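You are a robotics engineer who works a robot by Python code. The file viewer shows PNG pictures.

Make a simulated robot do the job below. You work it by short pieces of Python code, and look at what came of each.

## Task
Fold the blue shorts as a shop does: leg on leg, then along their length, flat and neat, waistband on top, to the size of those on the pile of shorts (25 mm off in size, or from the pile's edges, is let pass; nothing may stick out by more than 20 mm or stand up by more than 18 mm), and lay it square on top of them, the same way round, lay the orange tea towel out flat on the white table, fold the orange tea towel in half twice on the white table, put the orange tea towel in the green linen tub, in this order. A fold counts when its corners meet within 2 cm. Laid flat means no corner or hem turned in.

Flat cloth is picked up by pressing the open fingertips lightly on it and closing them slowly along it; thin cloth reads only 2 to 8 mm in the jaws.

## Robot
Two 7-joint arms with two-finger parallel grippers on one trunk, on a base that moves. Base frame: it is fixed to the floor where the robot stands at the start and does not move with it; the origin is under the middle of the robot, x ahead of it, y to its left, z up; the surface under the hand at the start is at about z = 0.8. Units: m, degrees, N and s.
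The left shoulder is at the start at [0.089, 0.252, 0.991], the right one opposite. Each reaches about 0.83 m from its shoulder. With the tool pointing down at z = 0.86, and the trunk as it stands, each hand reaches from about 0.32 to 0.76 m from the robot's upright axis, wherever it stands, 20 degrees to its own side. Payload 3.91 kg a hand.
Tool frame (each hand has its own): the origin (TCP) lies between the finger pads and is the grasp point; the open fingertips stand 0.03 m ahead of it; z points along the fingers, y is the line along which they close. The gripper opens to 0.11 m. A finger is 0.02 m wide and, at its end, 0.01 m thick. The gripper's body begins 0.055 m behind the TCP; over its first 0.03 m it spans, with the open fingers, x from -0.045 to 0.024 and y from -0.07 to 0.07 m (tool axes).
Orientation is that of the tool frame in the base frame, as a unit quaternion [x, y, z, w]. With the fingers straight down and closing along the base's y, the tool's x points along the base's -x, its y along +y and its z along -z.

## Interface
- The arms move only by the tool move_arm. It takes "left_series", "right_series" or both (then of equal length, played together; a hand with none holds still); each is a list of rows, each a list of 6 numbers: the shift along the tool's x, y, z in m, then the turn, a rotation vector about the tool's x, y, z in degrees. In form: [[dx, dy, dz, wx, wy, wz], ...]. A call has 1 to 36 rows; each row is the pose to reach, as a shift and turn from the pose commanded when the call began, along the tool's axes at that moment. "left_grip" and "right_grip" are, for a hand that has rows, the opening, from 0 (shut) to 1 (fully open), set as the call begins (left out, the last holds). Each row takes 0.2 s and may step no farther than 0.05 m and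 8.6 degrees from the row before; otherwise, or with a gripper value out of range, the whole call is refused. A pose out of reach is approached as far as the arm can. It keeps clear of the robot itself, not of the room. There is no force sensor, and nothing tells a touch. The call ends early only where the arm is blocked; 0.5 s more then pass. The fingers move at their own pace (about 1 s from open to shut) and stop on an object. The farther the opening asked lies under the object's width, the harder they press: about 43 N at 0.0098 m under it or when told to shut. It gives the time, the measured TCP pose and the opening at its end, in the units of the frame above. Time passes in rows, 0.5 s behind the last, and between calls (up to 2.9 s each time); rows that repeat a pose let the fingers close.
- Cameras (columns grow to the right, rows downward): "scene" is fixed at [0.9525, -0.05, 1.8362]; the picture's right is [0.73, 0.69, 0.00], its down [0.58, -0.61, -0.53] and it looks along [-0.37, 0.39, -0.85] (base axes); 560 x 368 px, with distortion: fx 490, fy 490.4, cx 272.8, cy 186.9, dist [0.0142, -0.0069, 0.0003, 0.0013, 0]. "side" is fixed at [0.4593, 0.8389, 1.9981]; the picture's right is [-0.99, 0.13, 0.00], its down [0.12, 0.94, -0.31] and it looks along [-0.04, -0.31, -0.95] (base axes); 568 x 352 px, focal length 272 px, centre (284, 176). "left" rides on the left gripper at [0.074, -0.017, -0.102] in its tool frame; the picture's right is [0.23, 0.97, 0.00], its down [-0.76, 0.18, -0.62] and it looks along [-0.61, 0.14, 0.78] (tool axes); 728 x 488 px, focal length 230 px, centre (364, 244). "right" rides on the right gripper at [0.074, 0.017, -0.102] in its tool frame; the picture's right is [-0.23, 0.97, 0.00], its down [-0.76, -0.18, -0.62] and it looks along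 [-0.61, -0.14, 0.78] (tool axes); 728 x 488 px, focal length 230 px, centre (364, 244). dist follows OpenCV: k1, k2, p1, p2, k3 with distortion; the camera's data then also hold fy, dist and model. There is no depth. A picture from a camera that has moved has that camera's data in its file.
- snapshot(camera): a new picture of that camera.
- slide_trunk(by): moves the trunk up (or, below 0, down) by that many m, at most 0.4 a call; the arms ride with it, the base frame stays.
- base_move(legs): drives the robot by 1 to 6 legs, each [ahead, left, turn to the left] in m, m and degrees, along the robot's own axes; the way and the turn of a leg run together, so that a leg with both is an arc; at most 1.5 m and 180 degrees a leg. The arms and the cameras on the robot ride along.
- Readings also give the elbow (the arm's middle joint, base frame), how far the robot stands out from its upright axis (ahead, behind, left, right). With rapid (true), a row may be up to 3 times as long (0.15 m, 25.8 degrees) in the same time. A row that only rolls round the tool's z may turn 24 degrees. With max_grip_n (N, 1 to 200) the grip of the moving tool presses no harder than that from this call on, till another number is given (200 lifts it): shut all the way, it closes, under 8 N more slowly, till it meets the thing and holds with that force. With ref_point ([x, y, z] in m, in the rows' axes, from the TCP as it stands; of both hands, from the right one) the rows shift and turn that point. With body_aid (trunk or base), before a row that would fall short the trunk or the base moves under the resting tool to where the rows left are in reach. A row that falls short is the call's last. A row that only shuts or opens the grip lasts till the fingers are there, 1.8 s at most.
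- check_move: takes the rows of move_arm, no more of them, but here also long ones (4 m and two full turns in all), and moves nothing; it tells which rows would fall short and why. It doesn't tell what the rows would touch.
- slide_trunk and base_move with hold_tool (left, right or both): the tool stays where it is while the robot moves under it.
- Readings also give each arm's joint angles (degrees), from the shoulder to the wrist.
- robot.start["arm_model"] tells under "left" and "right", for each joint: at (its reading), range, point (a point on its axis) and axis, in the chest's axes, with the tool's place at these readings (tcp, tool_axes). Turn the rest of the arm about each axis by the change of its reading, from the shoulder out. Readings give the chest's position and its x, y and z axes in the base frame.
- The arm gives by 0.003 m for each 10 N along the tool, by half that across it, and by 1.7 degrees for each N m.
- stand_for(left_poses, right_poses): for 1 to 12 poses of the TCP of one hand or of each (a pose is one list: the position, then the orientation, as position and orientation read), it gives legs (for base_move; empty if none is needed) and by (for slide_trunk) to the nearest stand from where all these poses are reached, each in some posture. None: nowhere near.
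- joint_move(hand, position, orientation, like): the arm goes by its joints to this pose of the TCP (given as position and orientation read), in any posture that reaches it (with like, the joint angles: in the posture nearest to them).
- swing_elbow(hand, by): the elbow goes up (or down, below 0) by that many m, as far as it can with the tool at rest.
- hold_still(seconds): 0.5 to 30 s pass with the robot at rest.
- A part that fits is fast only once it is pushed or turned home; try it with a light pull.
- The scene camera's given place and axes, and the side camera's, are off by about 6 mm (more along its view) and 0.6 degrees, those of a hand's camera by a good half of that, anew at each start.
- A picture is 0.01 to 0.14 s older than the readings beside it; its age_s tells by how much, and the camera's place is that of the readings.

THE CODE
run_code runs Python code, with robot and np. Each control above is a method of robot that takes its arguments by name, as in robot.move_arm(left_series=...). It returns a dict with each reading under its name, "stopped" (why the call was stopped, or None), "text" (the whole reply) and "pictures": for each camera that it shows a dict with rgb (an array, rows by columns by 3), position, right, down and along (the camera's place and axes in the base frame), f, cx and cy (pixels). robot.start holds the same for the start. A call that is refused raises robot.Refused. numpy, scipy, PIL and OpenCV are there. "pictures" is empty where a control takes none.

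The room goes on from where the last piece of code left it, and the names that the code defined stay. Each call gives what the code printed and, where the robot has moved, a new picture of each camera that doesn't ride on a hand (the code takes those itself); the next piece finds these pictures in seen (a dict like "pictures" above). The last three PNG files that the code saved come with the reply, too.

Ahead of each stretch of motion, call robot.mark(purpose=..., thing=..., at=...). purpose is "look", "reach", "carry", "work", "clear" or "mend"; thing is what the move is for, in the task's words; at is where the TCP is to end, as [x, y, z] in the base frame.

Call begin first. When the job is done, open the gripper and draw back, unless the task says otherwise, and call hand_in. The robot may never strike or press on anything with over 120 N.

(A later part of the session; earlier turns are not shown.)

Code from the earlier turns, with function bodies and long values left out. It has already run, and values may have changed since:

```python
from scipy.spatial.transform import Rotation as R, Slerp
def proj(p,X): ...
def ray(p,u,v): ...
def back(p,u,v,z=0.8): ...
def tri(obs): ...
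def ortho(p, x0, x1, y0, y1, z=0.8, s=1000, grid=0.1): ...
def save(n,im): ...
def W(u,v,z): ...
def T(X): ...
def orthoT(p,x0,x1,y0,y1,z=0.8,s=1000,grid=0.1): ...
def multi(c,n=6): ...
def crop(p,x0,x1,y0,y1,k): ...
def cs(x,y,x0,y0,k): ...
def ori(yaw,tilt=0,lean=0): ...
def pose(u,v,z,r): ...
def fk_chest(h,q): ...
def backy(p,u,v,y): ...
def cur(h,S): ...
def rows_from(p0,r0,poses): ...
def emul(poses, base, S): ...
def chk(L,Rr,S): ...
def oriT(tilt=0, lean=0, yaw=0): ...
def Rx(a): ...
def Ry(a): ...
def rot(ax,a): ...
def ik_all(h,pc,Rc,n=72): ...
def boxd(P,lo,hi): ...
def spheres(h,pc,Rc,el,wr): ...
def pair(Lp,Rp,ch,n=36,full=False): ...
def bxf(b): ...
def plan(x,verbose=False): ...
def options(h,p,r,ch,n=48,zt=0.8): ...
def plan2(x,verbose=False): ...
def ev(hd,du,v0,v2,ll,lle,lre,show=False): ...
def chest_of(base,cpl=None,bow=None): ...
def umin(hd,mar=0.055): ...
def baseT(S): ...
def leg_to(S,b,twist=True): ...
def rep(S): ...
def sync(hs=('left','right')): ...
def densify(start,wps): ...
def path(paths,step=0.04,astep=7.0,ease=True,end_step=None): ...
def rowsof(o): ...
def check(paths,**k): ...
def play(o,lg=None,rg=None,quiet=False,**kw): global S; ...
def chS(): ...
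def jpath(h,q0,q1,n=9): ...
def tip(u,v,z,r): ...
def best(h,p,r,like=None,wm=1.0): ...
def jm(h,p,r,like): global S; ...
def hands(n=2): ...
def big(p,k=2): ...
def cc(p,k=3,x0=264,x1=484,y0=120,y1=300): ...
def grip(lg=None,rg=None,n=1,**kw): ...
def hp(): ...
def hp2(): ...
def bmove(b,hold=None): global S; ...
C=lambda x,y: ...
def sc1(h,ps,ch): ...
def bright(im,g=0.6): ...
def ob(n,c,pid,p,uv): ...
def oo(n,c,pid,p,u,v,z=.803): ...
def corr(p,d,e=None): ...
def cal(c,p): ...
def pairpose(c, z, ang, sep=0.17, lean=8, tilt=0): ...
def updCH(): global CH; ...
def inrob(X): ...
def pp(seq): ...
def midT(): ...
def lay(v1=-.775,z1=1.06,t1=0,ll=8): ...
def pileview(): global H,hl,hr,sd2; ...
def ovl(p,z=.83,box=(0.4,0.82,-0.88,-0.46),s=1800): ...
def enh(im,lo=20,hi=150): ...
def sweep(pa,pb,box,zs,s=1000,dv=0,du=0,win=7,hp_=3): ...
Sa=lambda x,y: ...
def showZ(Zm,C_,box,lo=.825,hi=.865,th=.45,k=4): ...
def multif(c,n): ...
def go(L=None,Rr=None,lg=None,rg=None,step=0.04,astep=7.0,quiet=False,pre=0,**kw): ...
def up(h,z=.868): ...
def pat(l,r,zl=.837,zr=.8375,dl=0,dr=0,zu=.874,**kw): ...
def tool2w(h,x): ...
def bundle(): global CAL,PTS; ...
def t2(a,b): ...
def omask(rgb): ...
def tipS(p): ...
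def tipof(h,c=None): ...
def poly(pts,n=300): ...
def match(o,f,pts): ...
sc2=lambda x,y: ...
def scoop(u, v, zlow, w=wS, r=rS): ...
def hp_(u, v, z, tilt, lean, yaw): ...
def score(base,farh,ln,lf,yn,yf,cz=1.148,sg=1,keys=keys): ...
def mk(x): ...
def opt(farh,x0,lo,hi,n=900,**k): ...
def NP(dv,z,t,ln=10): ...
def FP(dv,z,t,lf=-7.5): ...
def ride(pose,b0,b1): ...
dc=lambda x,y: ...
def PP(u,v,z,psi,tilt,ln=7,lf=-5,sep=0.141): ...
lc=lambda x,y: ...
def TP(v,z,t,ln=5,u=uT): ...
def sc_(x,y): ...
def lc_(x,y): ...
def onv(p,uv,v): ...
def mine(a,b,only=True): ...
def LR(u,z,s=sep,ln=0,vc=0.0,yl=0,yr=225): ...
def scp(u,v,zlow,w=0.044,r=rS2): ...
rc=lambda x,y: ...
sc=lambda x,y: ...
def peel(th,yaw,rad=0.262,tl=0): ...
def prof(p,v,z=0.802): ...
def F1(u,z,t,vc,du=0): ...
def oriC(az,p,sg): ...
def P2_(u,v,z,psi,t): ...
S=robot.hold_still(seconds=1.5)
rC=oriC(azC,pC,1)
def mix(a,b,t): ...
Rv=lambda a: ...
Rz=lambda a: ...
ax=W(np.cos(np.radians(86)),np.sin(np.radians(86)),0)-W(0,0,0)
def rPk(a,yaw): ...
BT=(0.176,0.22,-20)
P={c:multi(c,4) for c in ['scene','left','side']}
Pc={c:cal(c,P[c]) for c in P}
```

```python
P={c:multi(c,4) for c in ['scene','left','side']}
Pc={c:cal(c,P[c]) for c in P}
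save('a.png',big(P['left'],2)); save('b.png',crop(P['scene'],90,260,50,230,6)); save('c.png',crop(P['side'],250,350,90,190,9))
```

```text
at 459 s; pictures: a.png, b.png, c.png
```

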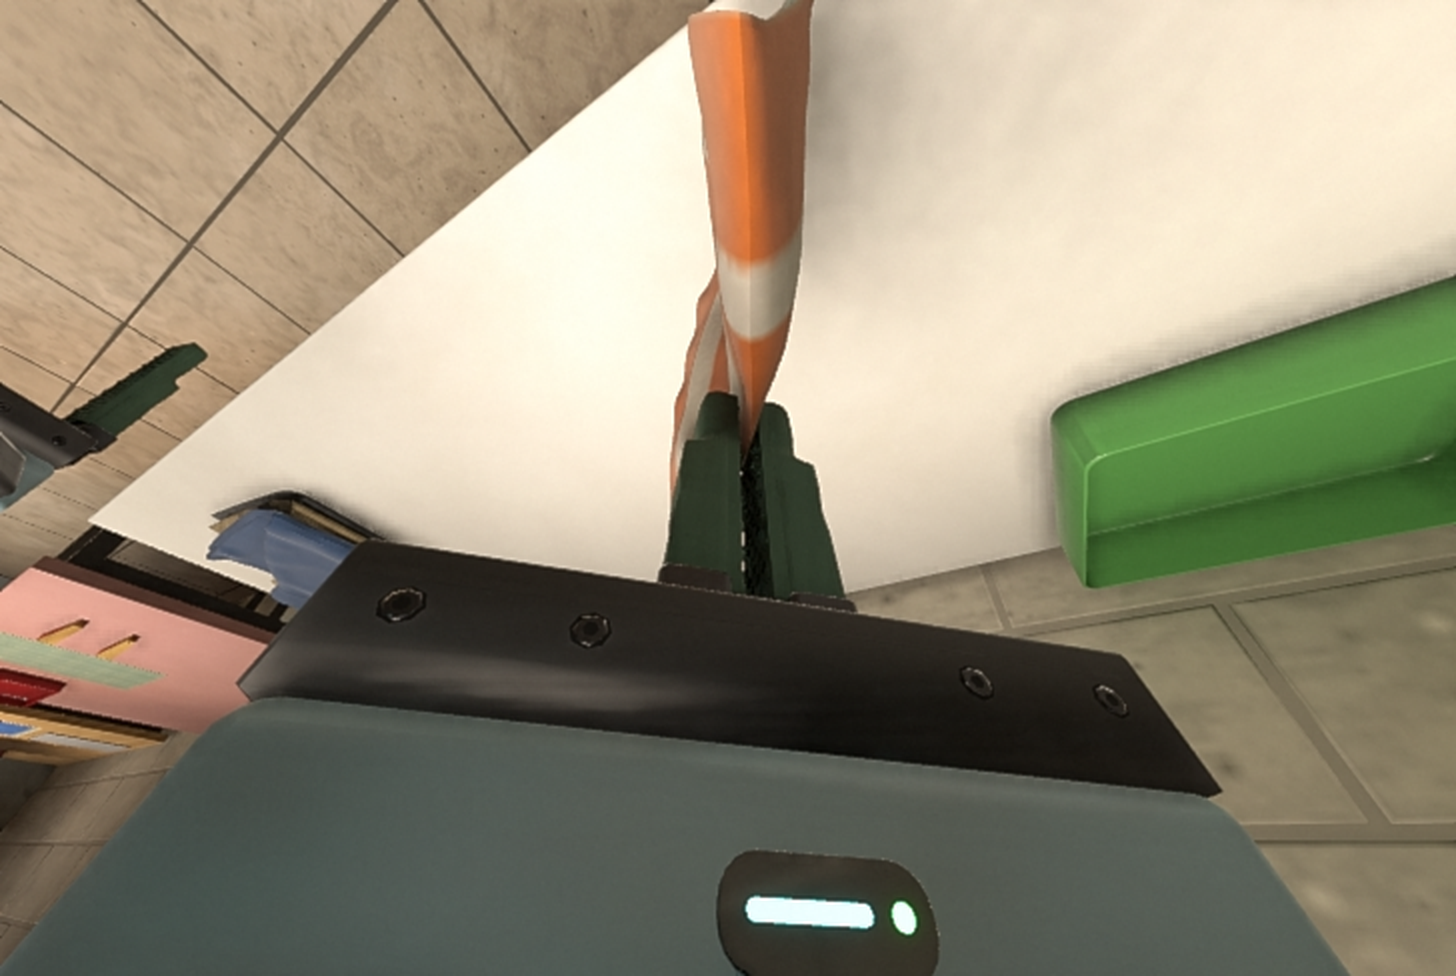

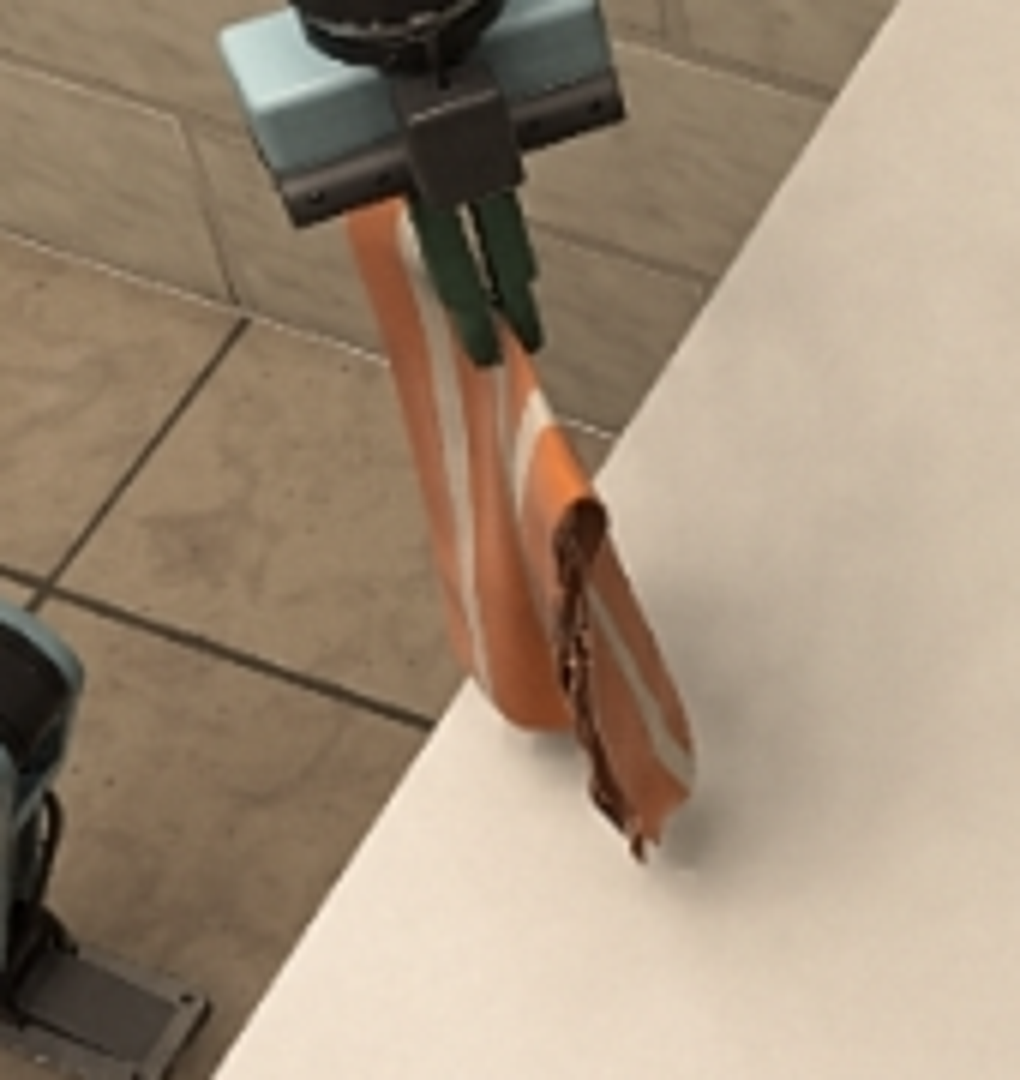

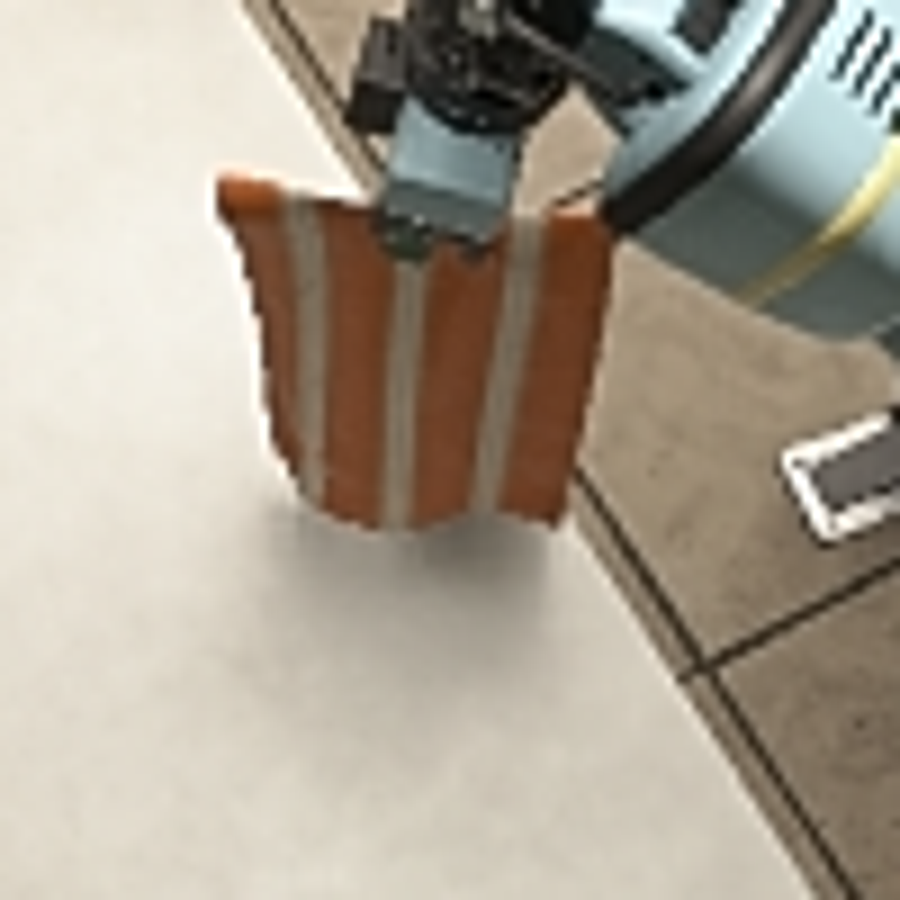

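```python
bmove(BT)
uT2=0.897
def TQ(v,z,t): 
    r=R.from_rotvec(np.radians(-t)*(W(1,0,0)-W(0,0,0)))*rPk(72,94); return tip(uT2,v,z,r)
print(T(TQ(0.5,0.9,8)[1].apply([0,0,1])),T(TQ(0.5,0.9,0)[1].apply([0,1,0])),tipof('left'))
Lw=[tip(0.835,0.12,1.068,rPk(72,72)),TQ(0.22,1.055,0),TQ(0.30,1.035,4),TQ(0.39,0.985,10),TQ(0.47,0.925,12),TQ(0.54,0.865,10),TQ(0.588,0.823,8)]
for a in Lw: print(sc1('left',a,chS()))
check({'left':Lw},step=0.025,astep=5.5)
ps=cal('scene',multi('scene',6)); pd=cal('side',multi('side',6))
save('a.png',np.hstack([orthoT(p,0.72,1.08,0.28,0.72,z=0.88,s=1600,grid=0.05) for p in (ps,pd)]))
```

```text
t 461.2 stopped None base [  0.178   0.221 -20.6  ]
left [0.7583 0.0522 1.104 ] z-ax [ 0.09 -0.14 -0.99] y-ax [0.86 0.51 0.  ] w 0.0040 q [121.4, 10.4, -68.6, 66.1, 82.2, -103.1, 16.1] el [0.64 0.35 1.18]
right [ 0.5051 -0.2141  0.9693] z-ax [-0.  0. -1.] y-ax [ 0.81 -0.58 -0.  ] w 0.0930 q [145.0, 55.6, -121.9, 113.7, -78.4, 76.7, -22.8] el [ 0.23 -0.35  1.22]
 chest 1.1477
[ 0.16514923 -0.14168209 -0.97603889] [0.05366024 0.99854927 0.00446489] [0.76097855 0.04797868 1.07442152]
(np.float64(0.088), array([ 137.,   17., -101.,   61.,  103.,  -88.,   38.]), array([0.64, 0.39, 1.25]))
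(np.float64(0.093), array([ 139.,   24., -110.,   56.,  106.,  -86.,   46.]), array([0.64, 0.44, 1.25]))
(np.float64(0.107), array([ 138.,   40., -108.,   69.,  102.,  -83.,   45.]), array([0.63, 0.52, 1.23]))
(np.float64(0.125), array([ 133.,   56., -105.,   77.,  101.,  -77.,   38.]), array([0.61, 0.6 , 1.19]))
(np.float64(0.142), array([ 123.,   65., -100.,   76.,   99.,  -72.,   28.]), array([0.58, 0.65, 1.15]))
(np.float64(0.154), array([113.,  69., -96.,  70.,  98., -68.,  18.]), array([0.57, 0.66, 1.13]))
(np.float64(0.138), array([ 89.,  68., -67.,  63.,  88., -72.,  11.]), array([0.56, 0.67, 1.08]))
30 every row is in reach
at 463 s; pictures: scene, side, a.png
```

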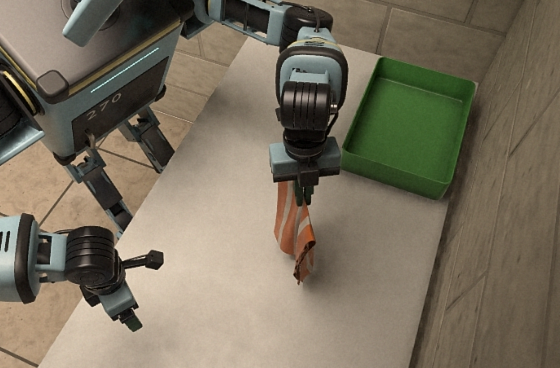

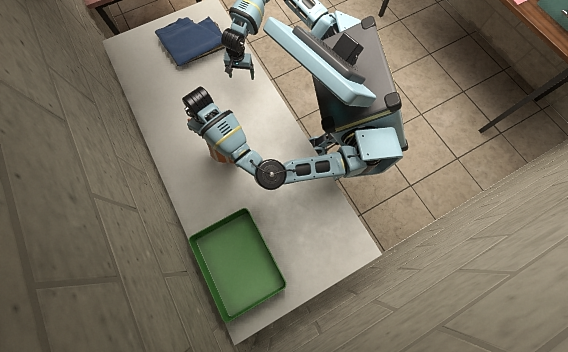

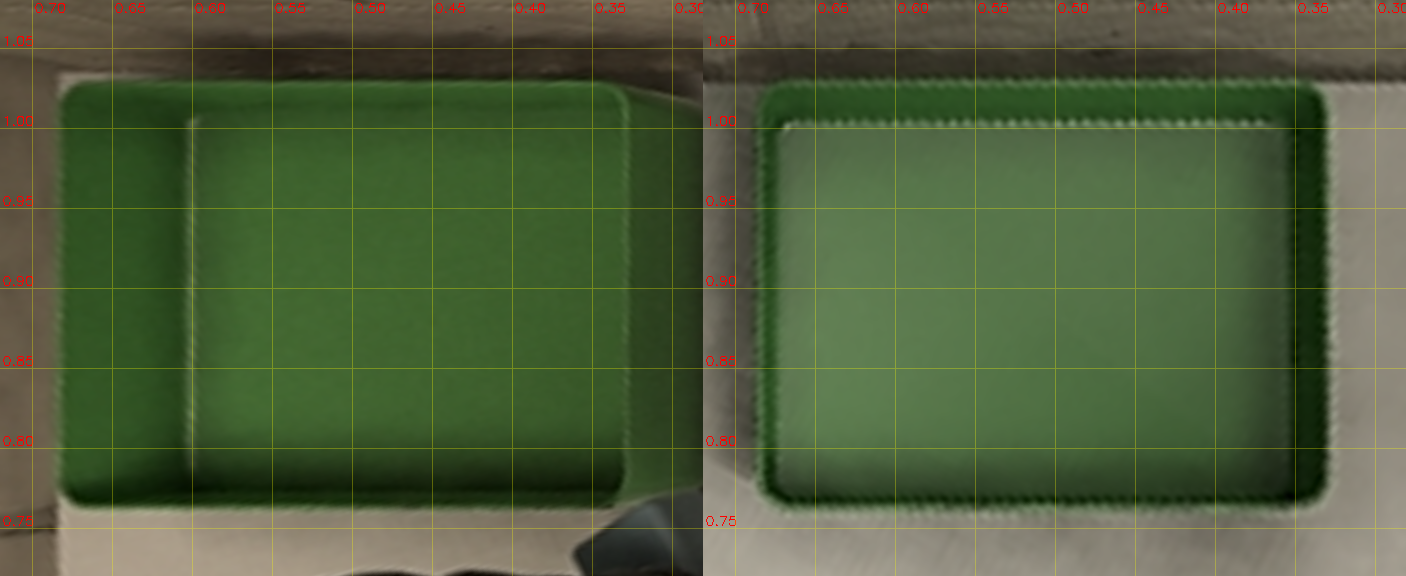

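```python
def TQ(v,z,t): 
    r=R.from_rotvec(np.radians(-t)*(W(1,0,0)-W(0,0,0)))*rPk(72,95.5); return tip(uT2,v,z,r)
Lw=[tip(0.835,0.115,1.068,rPk(72,72)),TQ(0.22,1.056,0),TQ(0.32,1.047,4),TQ(0.39,1.03,10),TQ(0.44,0.995,15),TQ(0.475,0.95,18),TQ(0.505,0.90,16),TQ(0.55,0.852,11),TQ(0.588,0.825,8)]
go(Lw,None,step=0.024,astep=5.5)
P={c:multi(c,5) for c in ['scene','left','side']}
Pc={c:cal(c,P[c]) for c in P}
save('a.png',big(P['left'],2)); save('b.png',crop(P['scene'],320,490,20,210,6)); save('c.png',crop(P['side'],175,305,195,325,8))
```

```text
t 469.5 stopped None base [  0.178   0.221 -20.6  ]
left [0.8916 0.5917 0.8551] z-ax [ 0.17 -0.14 -0.98] y-ax [ 0.03  0.99 -0.14] w 0.0040 q [87.4, 67.7, -64.1, 63.4, 86.7, -72.9, 12.1] el [0.56 0.66 1.08]
right [ 0.5045 -0.2142  0.9697] z-ax [ 0.  0. -1.] y-ax [ 0.81 -0.58 -0.  ] w 0.0930 q [144.9, 55.6, -121.9, 113.7, -78.4, 76.6, -22.8] el [ 0.23 -0.35  1.23]
left joints allow a turn about the tool's z of: [180.0, -160.0] chest 1.1481
err mm {'left': array([-0.4, -0.4,  0.8])} 32 rows
at 470 s; pictures: scene, side, a.png, b.png, c.png
```

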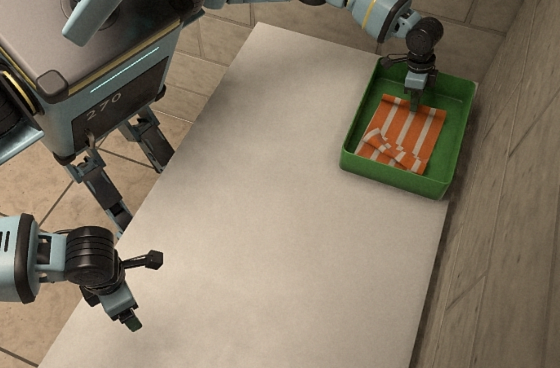

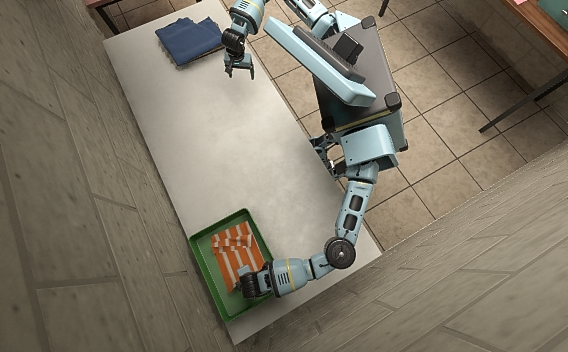

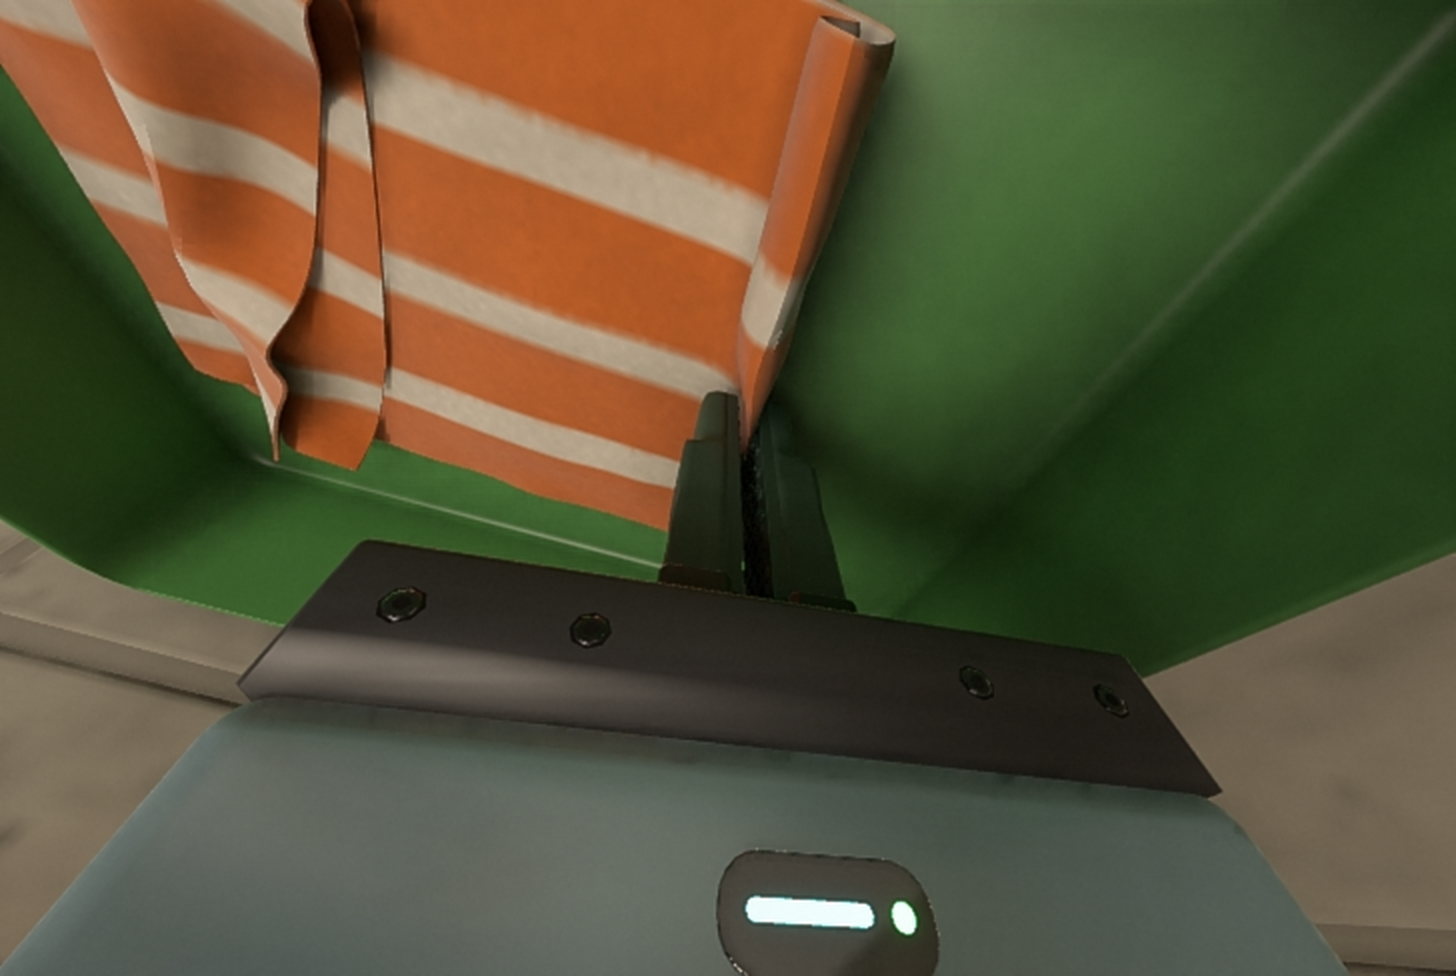

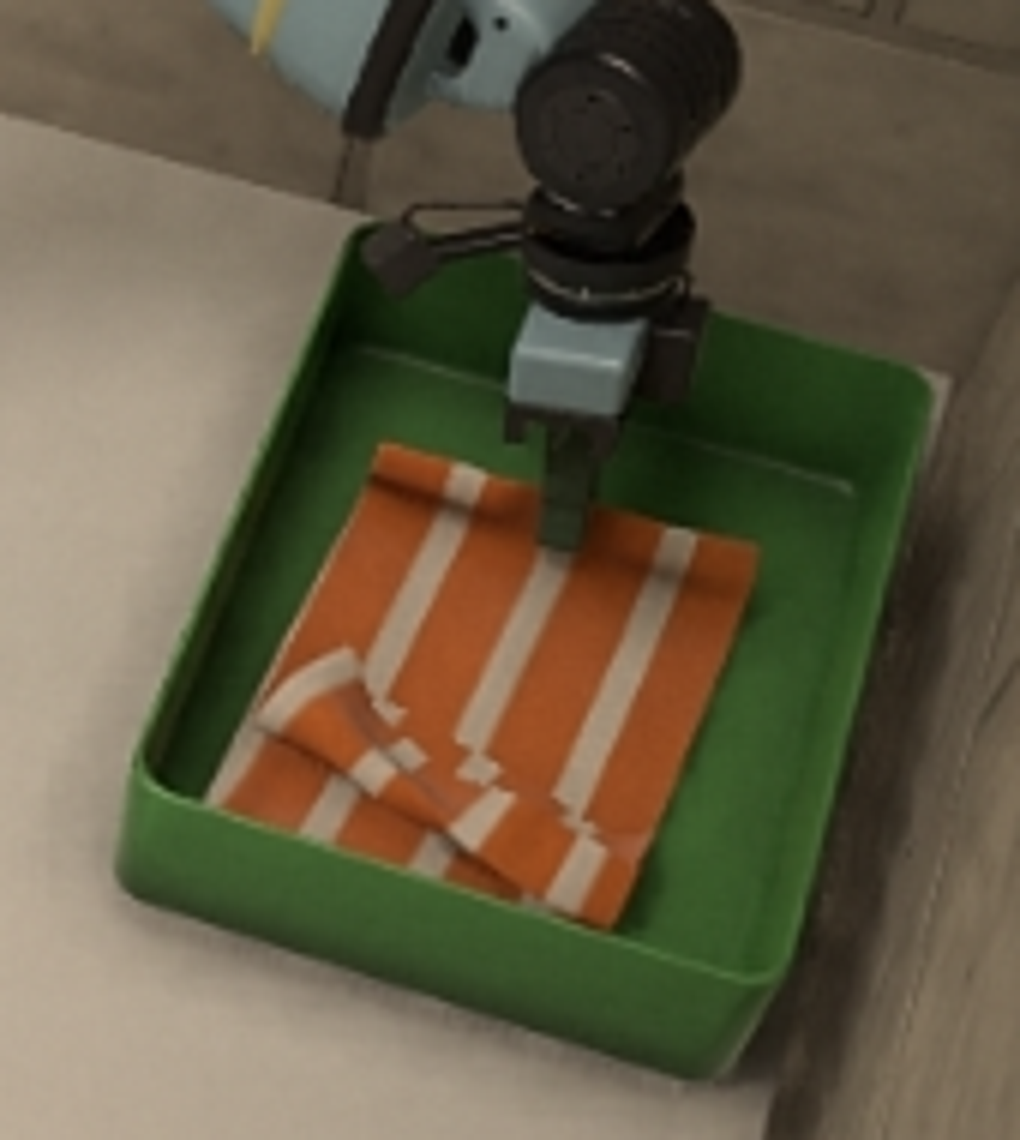

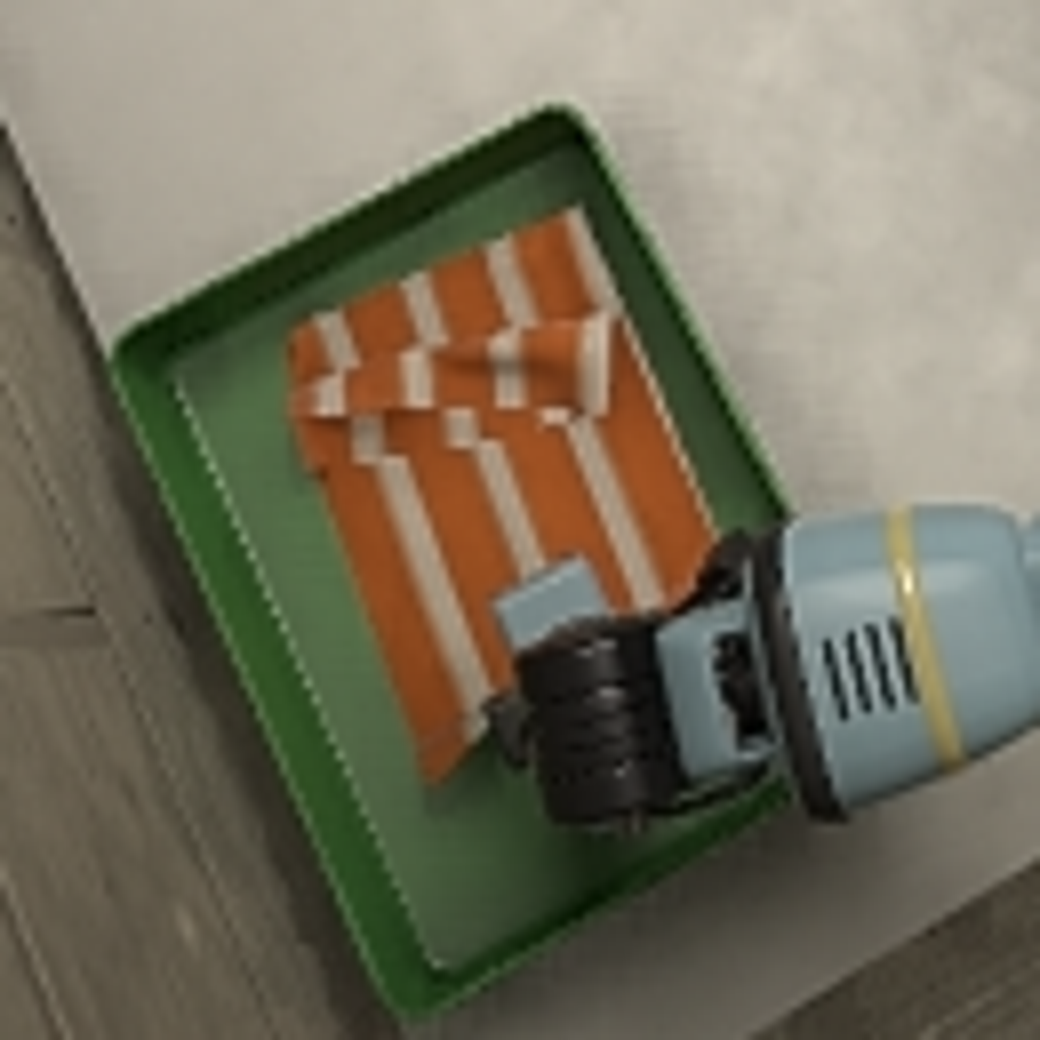

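```python
robot.mark(purpose='mend',thing='orange tea towel',at=list(TQ(0.592,0.825,8)[0]))
go([TQ(0.565,0.875,8),TQ(0.505,0.965,6),TQ(0.43,1.05,2)],None,step=0.025)
P={c:multi(c,1) for c in ['scene','left']}
save('b.png',crop(P['scene'],320,490,20,210,5))
```

```text
t 472.7 stopped None base [  0.178   0.221 -20.6  ]
left [0.8921 0.4308 1.0792] z-ax [ 0.16 -0.04 -0.99] y-ax [ 0.03  1.   -0.03] w 0.0038 q [114.8, 52.6, -62.6, 72.4, 76.1, -105.6, 35.1] el [0.62 0.59 1.14]
right [ 0.5048 -0.214   0.9696] z-ax [-0.  0. -1.] y-ax [ 0.81 -0.58 -0.  ] w 0.0930 q [145.2, 55.7, -121.8, 113.7, -78.3, 76.8, -22.8] el [ 0.23 -0.35  1.22]
left joints allow a turn about the tool's z of: [200.0, -140.0] chest 1.147
err mm {'left': array([ 0. , -0.2, -0.4])} 13 rows
at 473 s; pictures: scene, side, b.png
```

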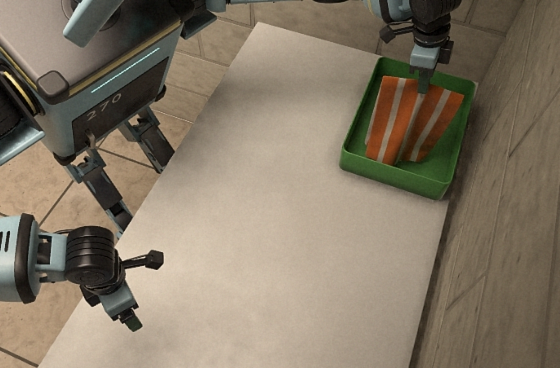

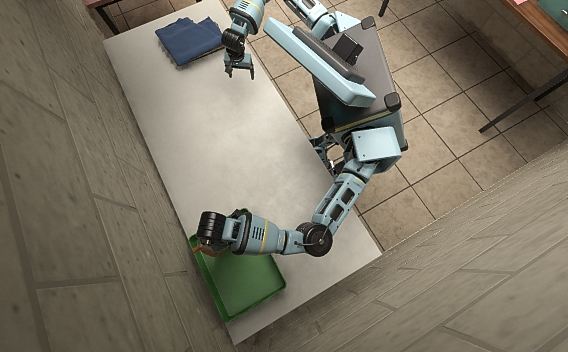

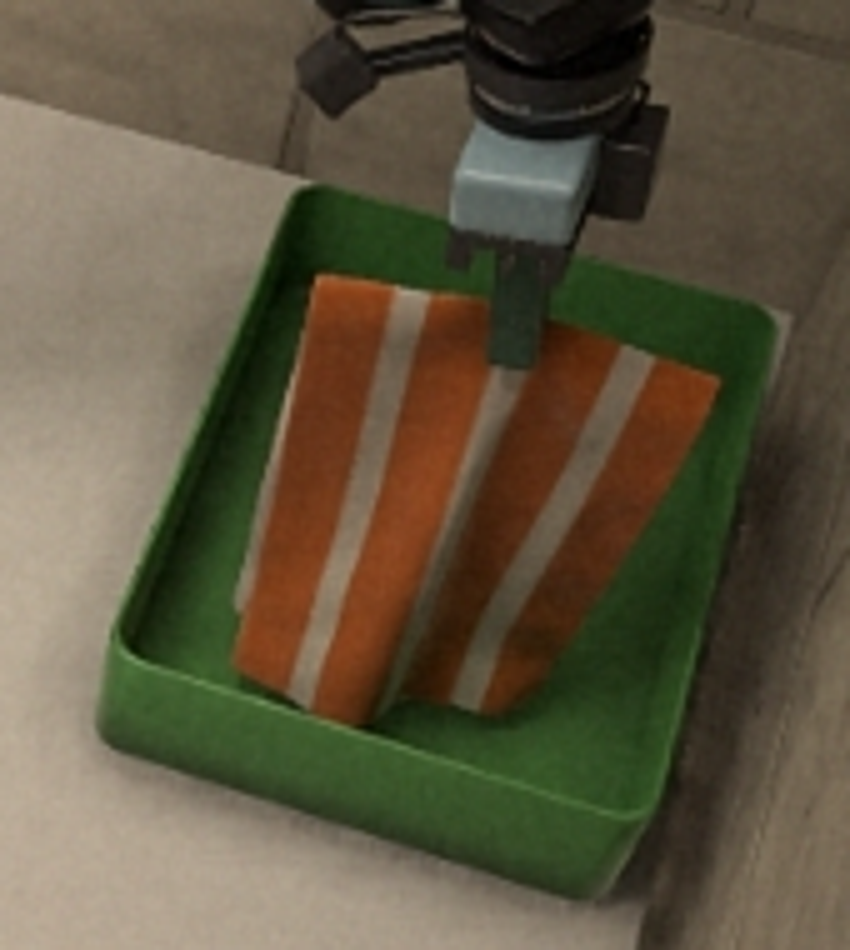

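```python
P={c:multi(c,8) for c in ['scene','left','side']}
Pc={c:cal(c,P[c]) for c in P}
save('a.png',big(P['left'],2)); save('b.png',crop(P['scene'],335,465,70,200,8)); save('c.png',crop(P['side'],175,305,195,325,8))
```

```text
at 475 s; pictures: a.png, b.png, c.png
```

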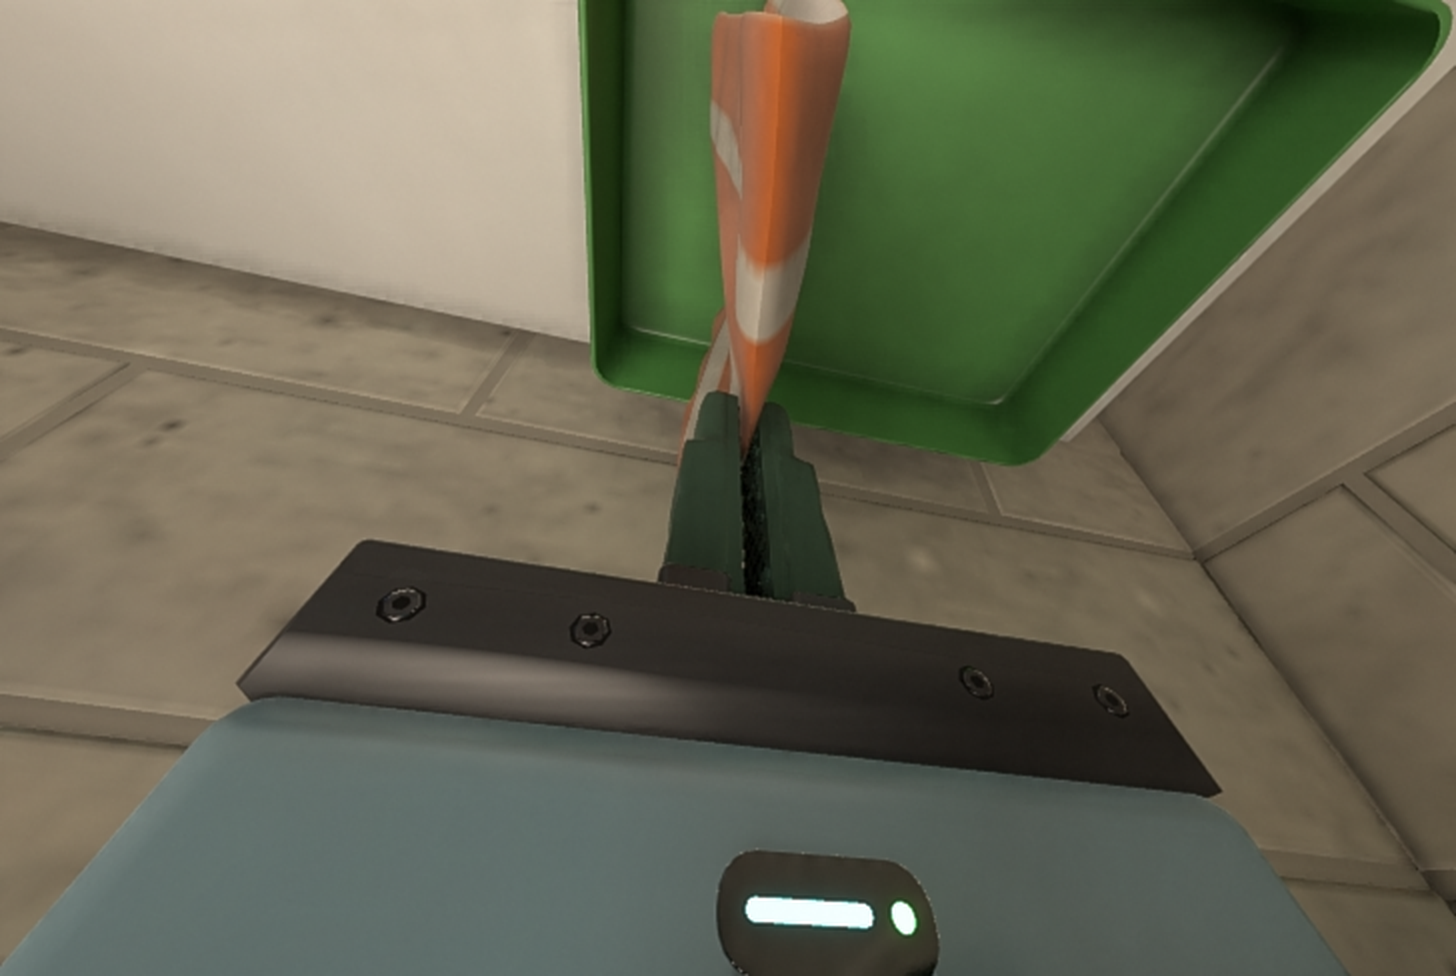

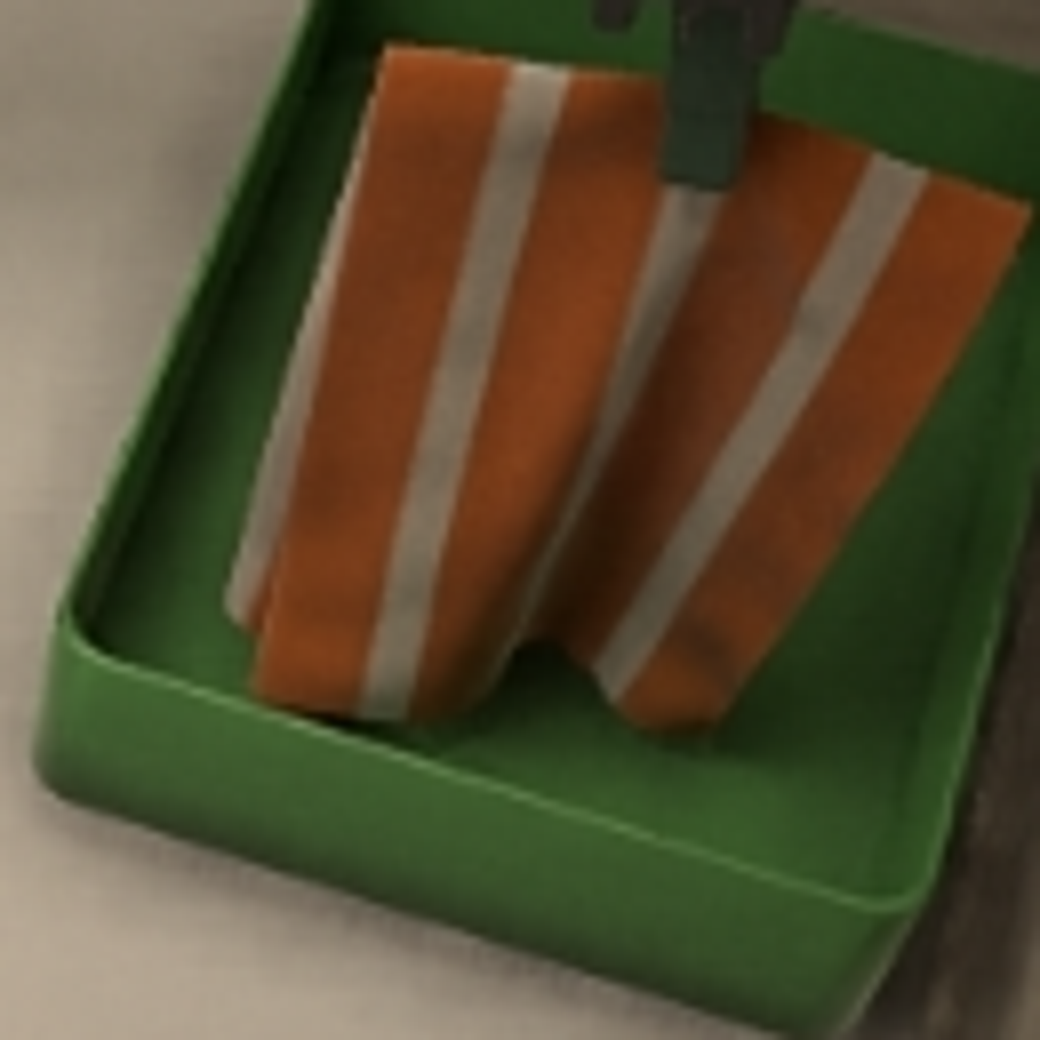

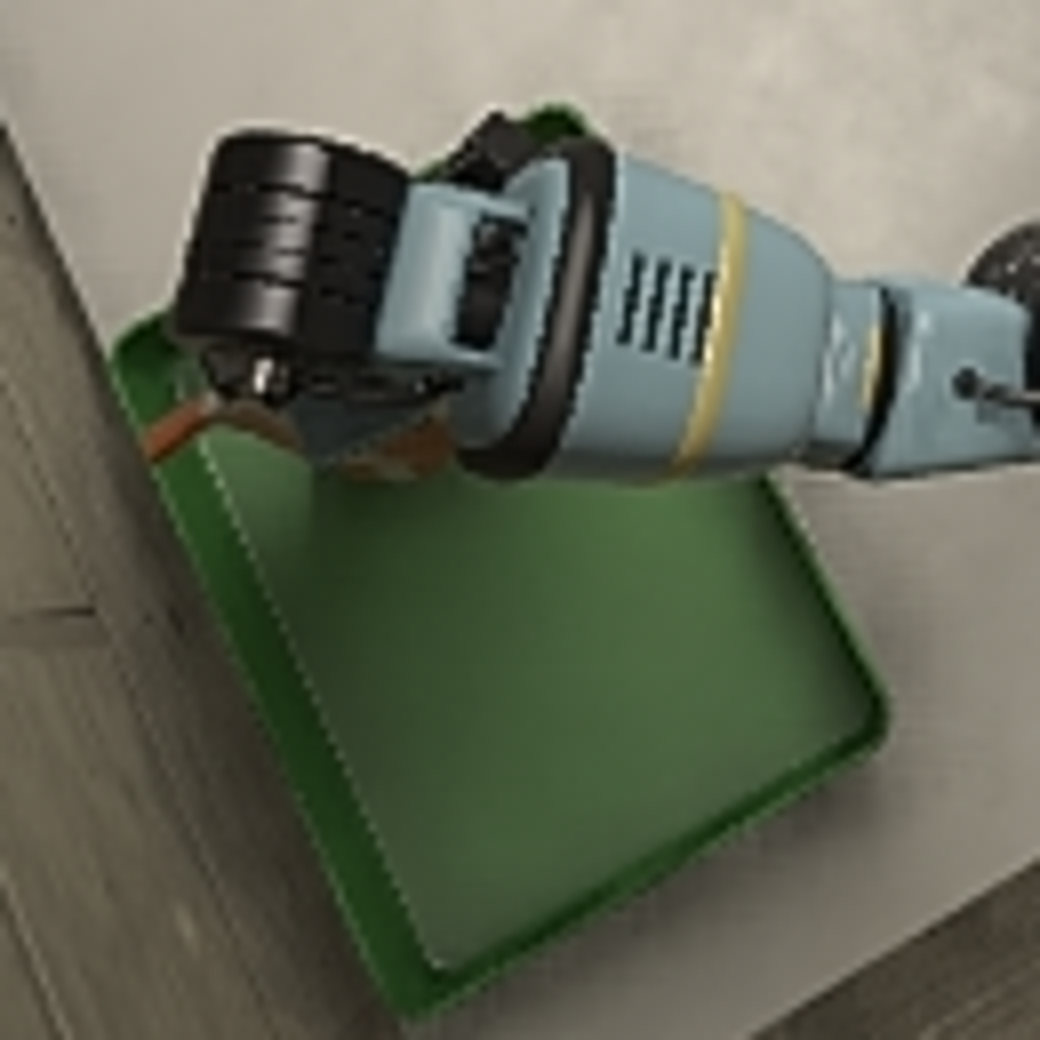

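```python
pS=multi('scene',8); pD=multi('side',8); pL=multi('left',4); pR=multi('right',4)
a=crop(pS,320,490,20,210,5); b=crop(pD,175,305,195,325,7)
H=max(a.shape[0],b.shape[0]); 
def padh(x,H): return np.pad(x,((0,H-x.shape[0]),(0,0),(0,0)))
save('a.png',np.hstack([padh(a,H),padh(b,H)]))
save('b.png',big(pL,2)); save('c.png',big(pR,2))
print(tipof('left'), S['text'][:1500])
```

```text
[0.897 0.43  1.05 ] time: 472.7
left_position: [0.6721, 0.7278, 1.0792]
left_orientation: [-0.173, 0.981, -0.001, 0.084]
left_grip_width: 0.0038
left_joint angles: [114.8, 52.6, -62.6, 72.4, 76.1, -105.6, 35.1]
left_elbow: [0.3619, 0.7749, 1.145]
right_position: [0.5481, -0.0141, 0.9696]
right_orientation: [0.788, 0.616, 0.0, -0.001]
right_grip_width: 0.093
right_joint angles: [145.2, 55.7, -121.8, 113.7, -78.3, 76.8, -22.8]
right_elbow: [0.3451, -0.2379, 1.224]
left joints allow a turn about the tool's z of: [200.0, -140.0]
trunk travel left (down, up): [-0.402, 0.112]
robot x, y, heading: [0.0848, 0.2713, 0.9]
stands out: [0.64, 0.29, 0.57, 0.59]
chest position: [0.1284, 0.271, 1.147]
chest axes: [[0.8934, 0.0143, -0.449], [-0.0161, 0.9999, 0.0], [0.4489, 0.0073, 0.8936]]
at 475 s; pictures: a.png, b.png, c.png
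```

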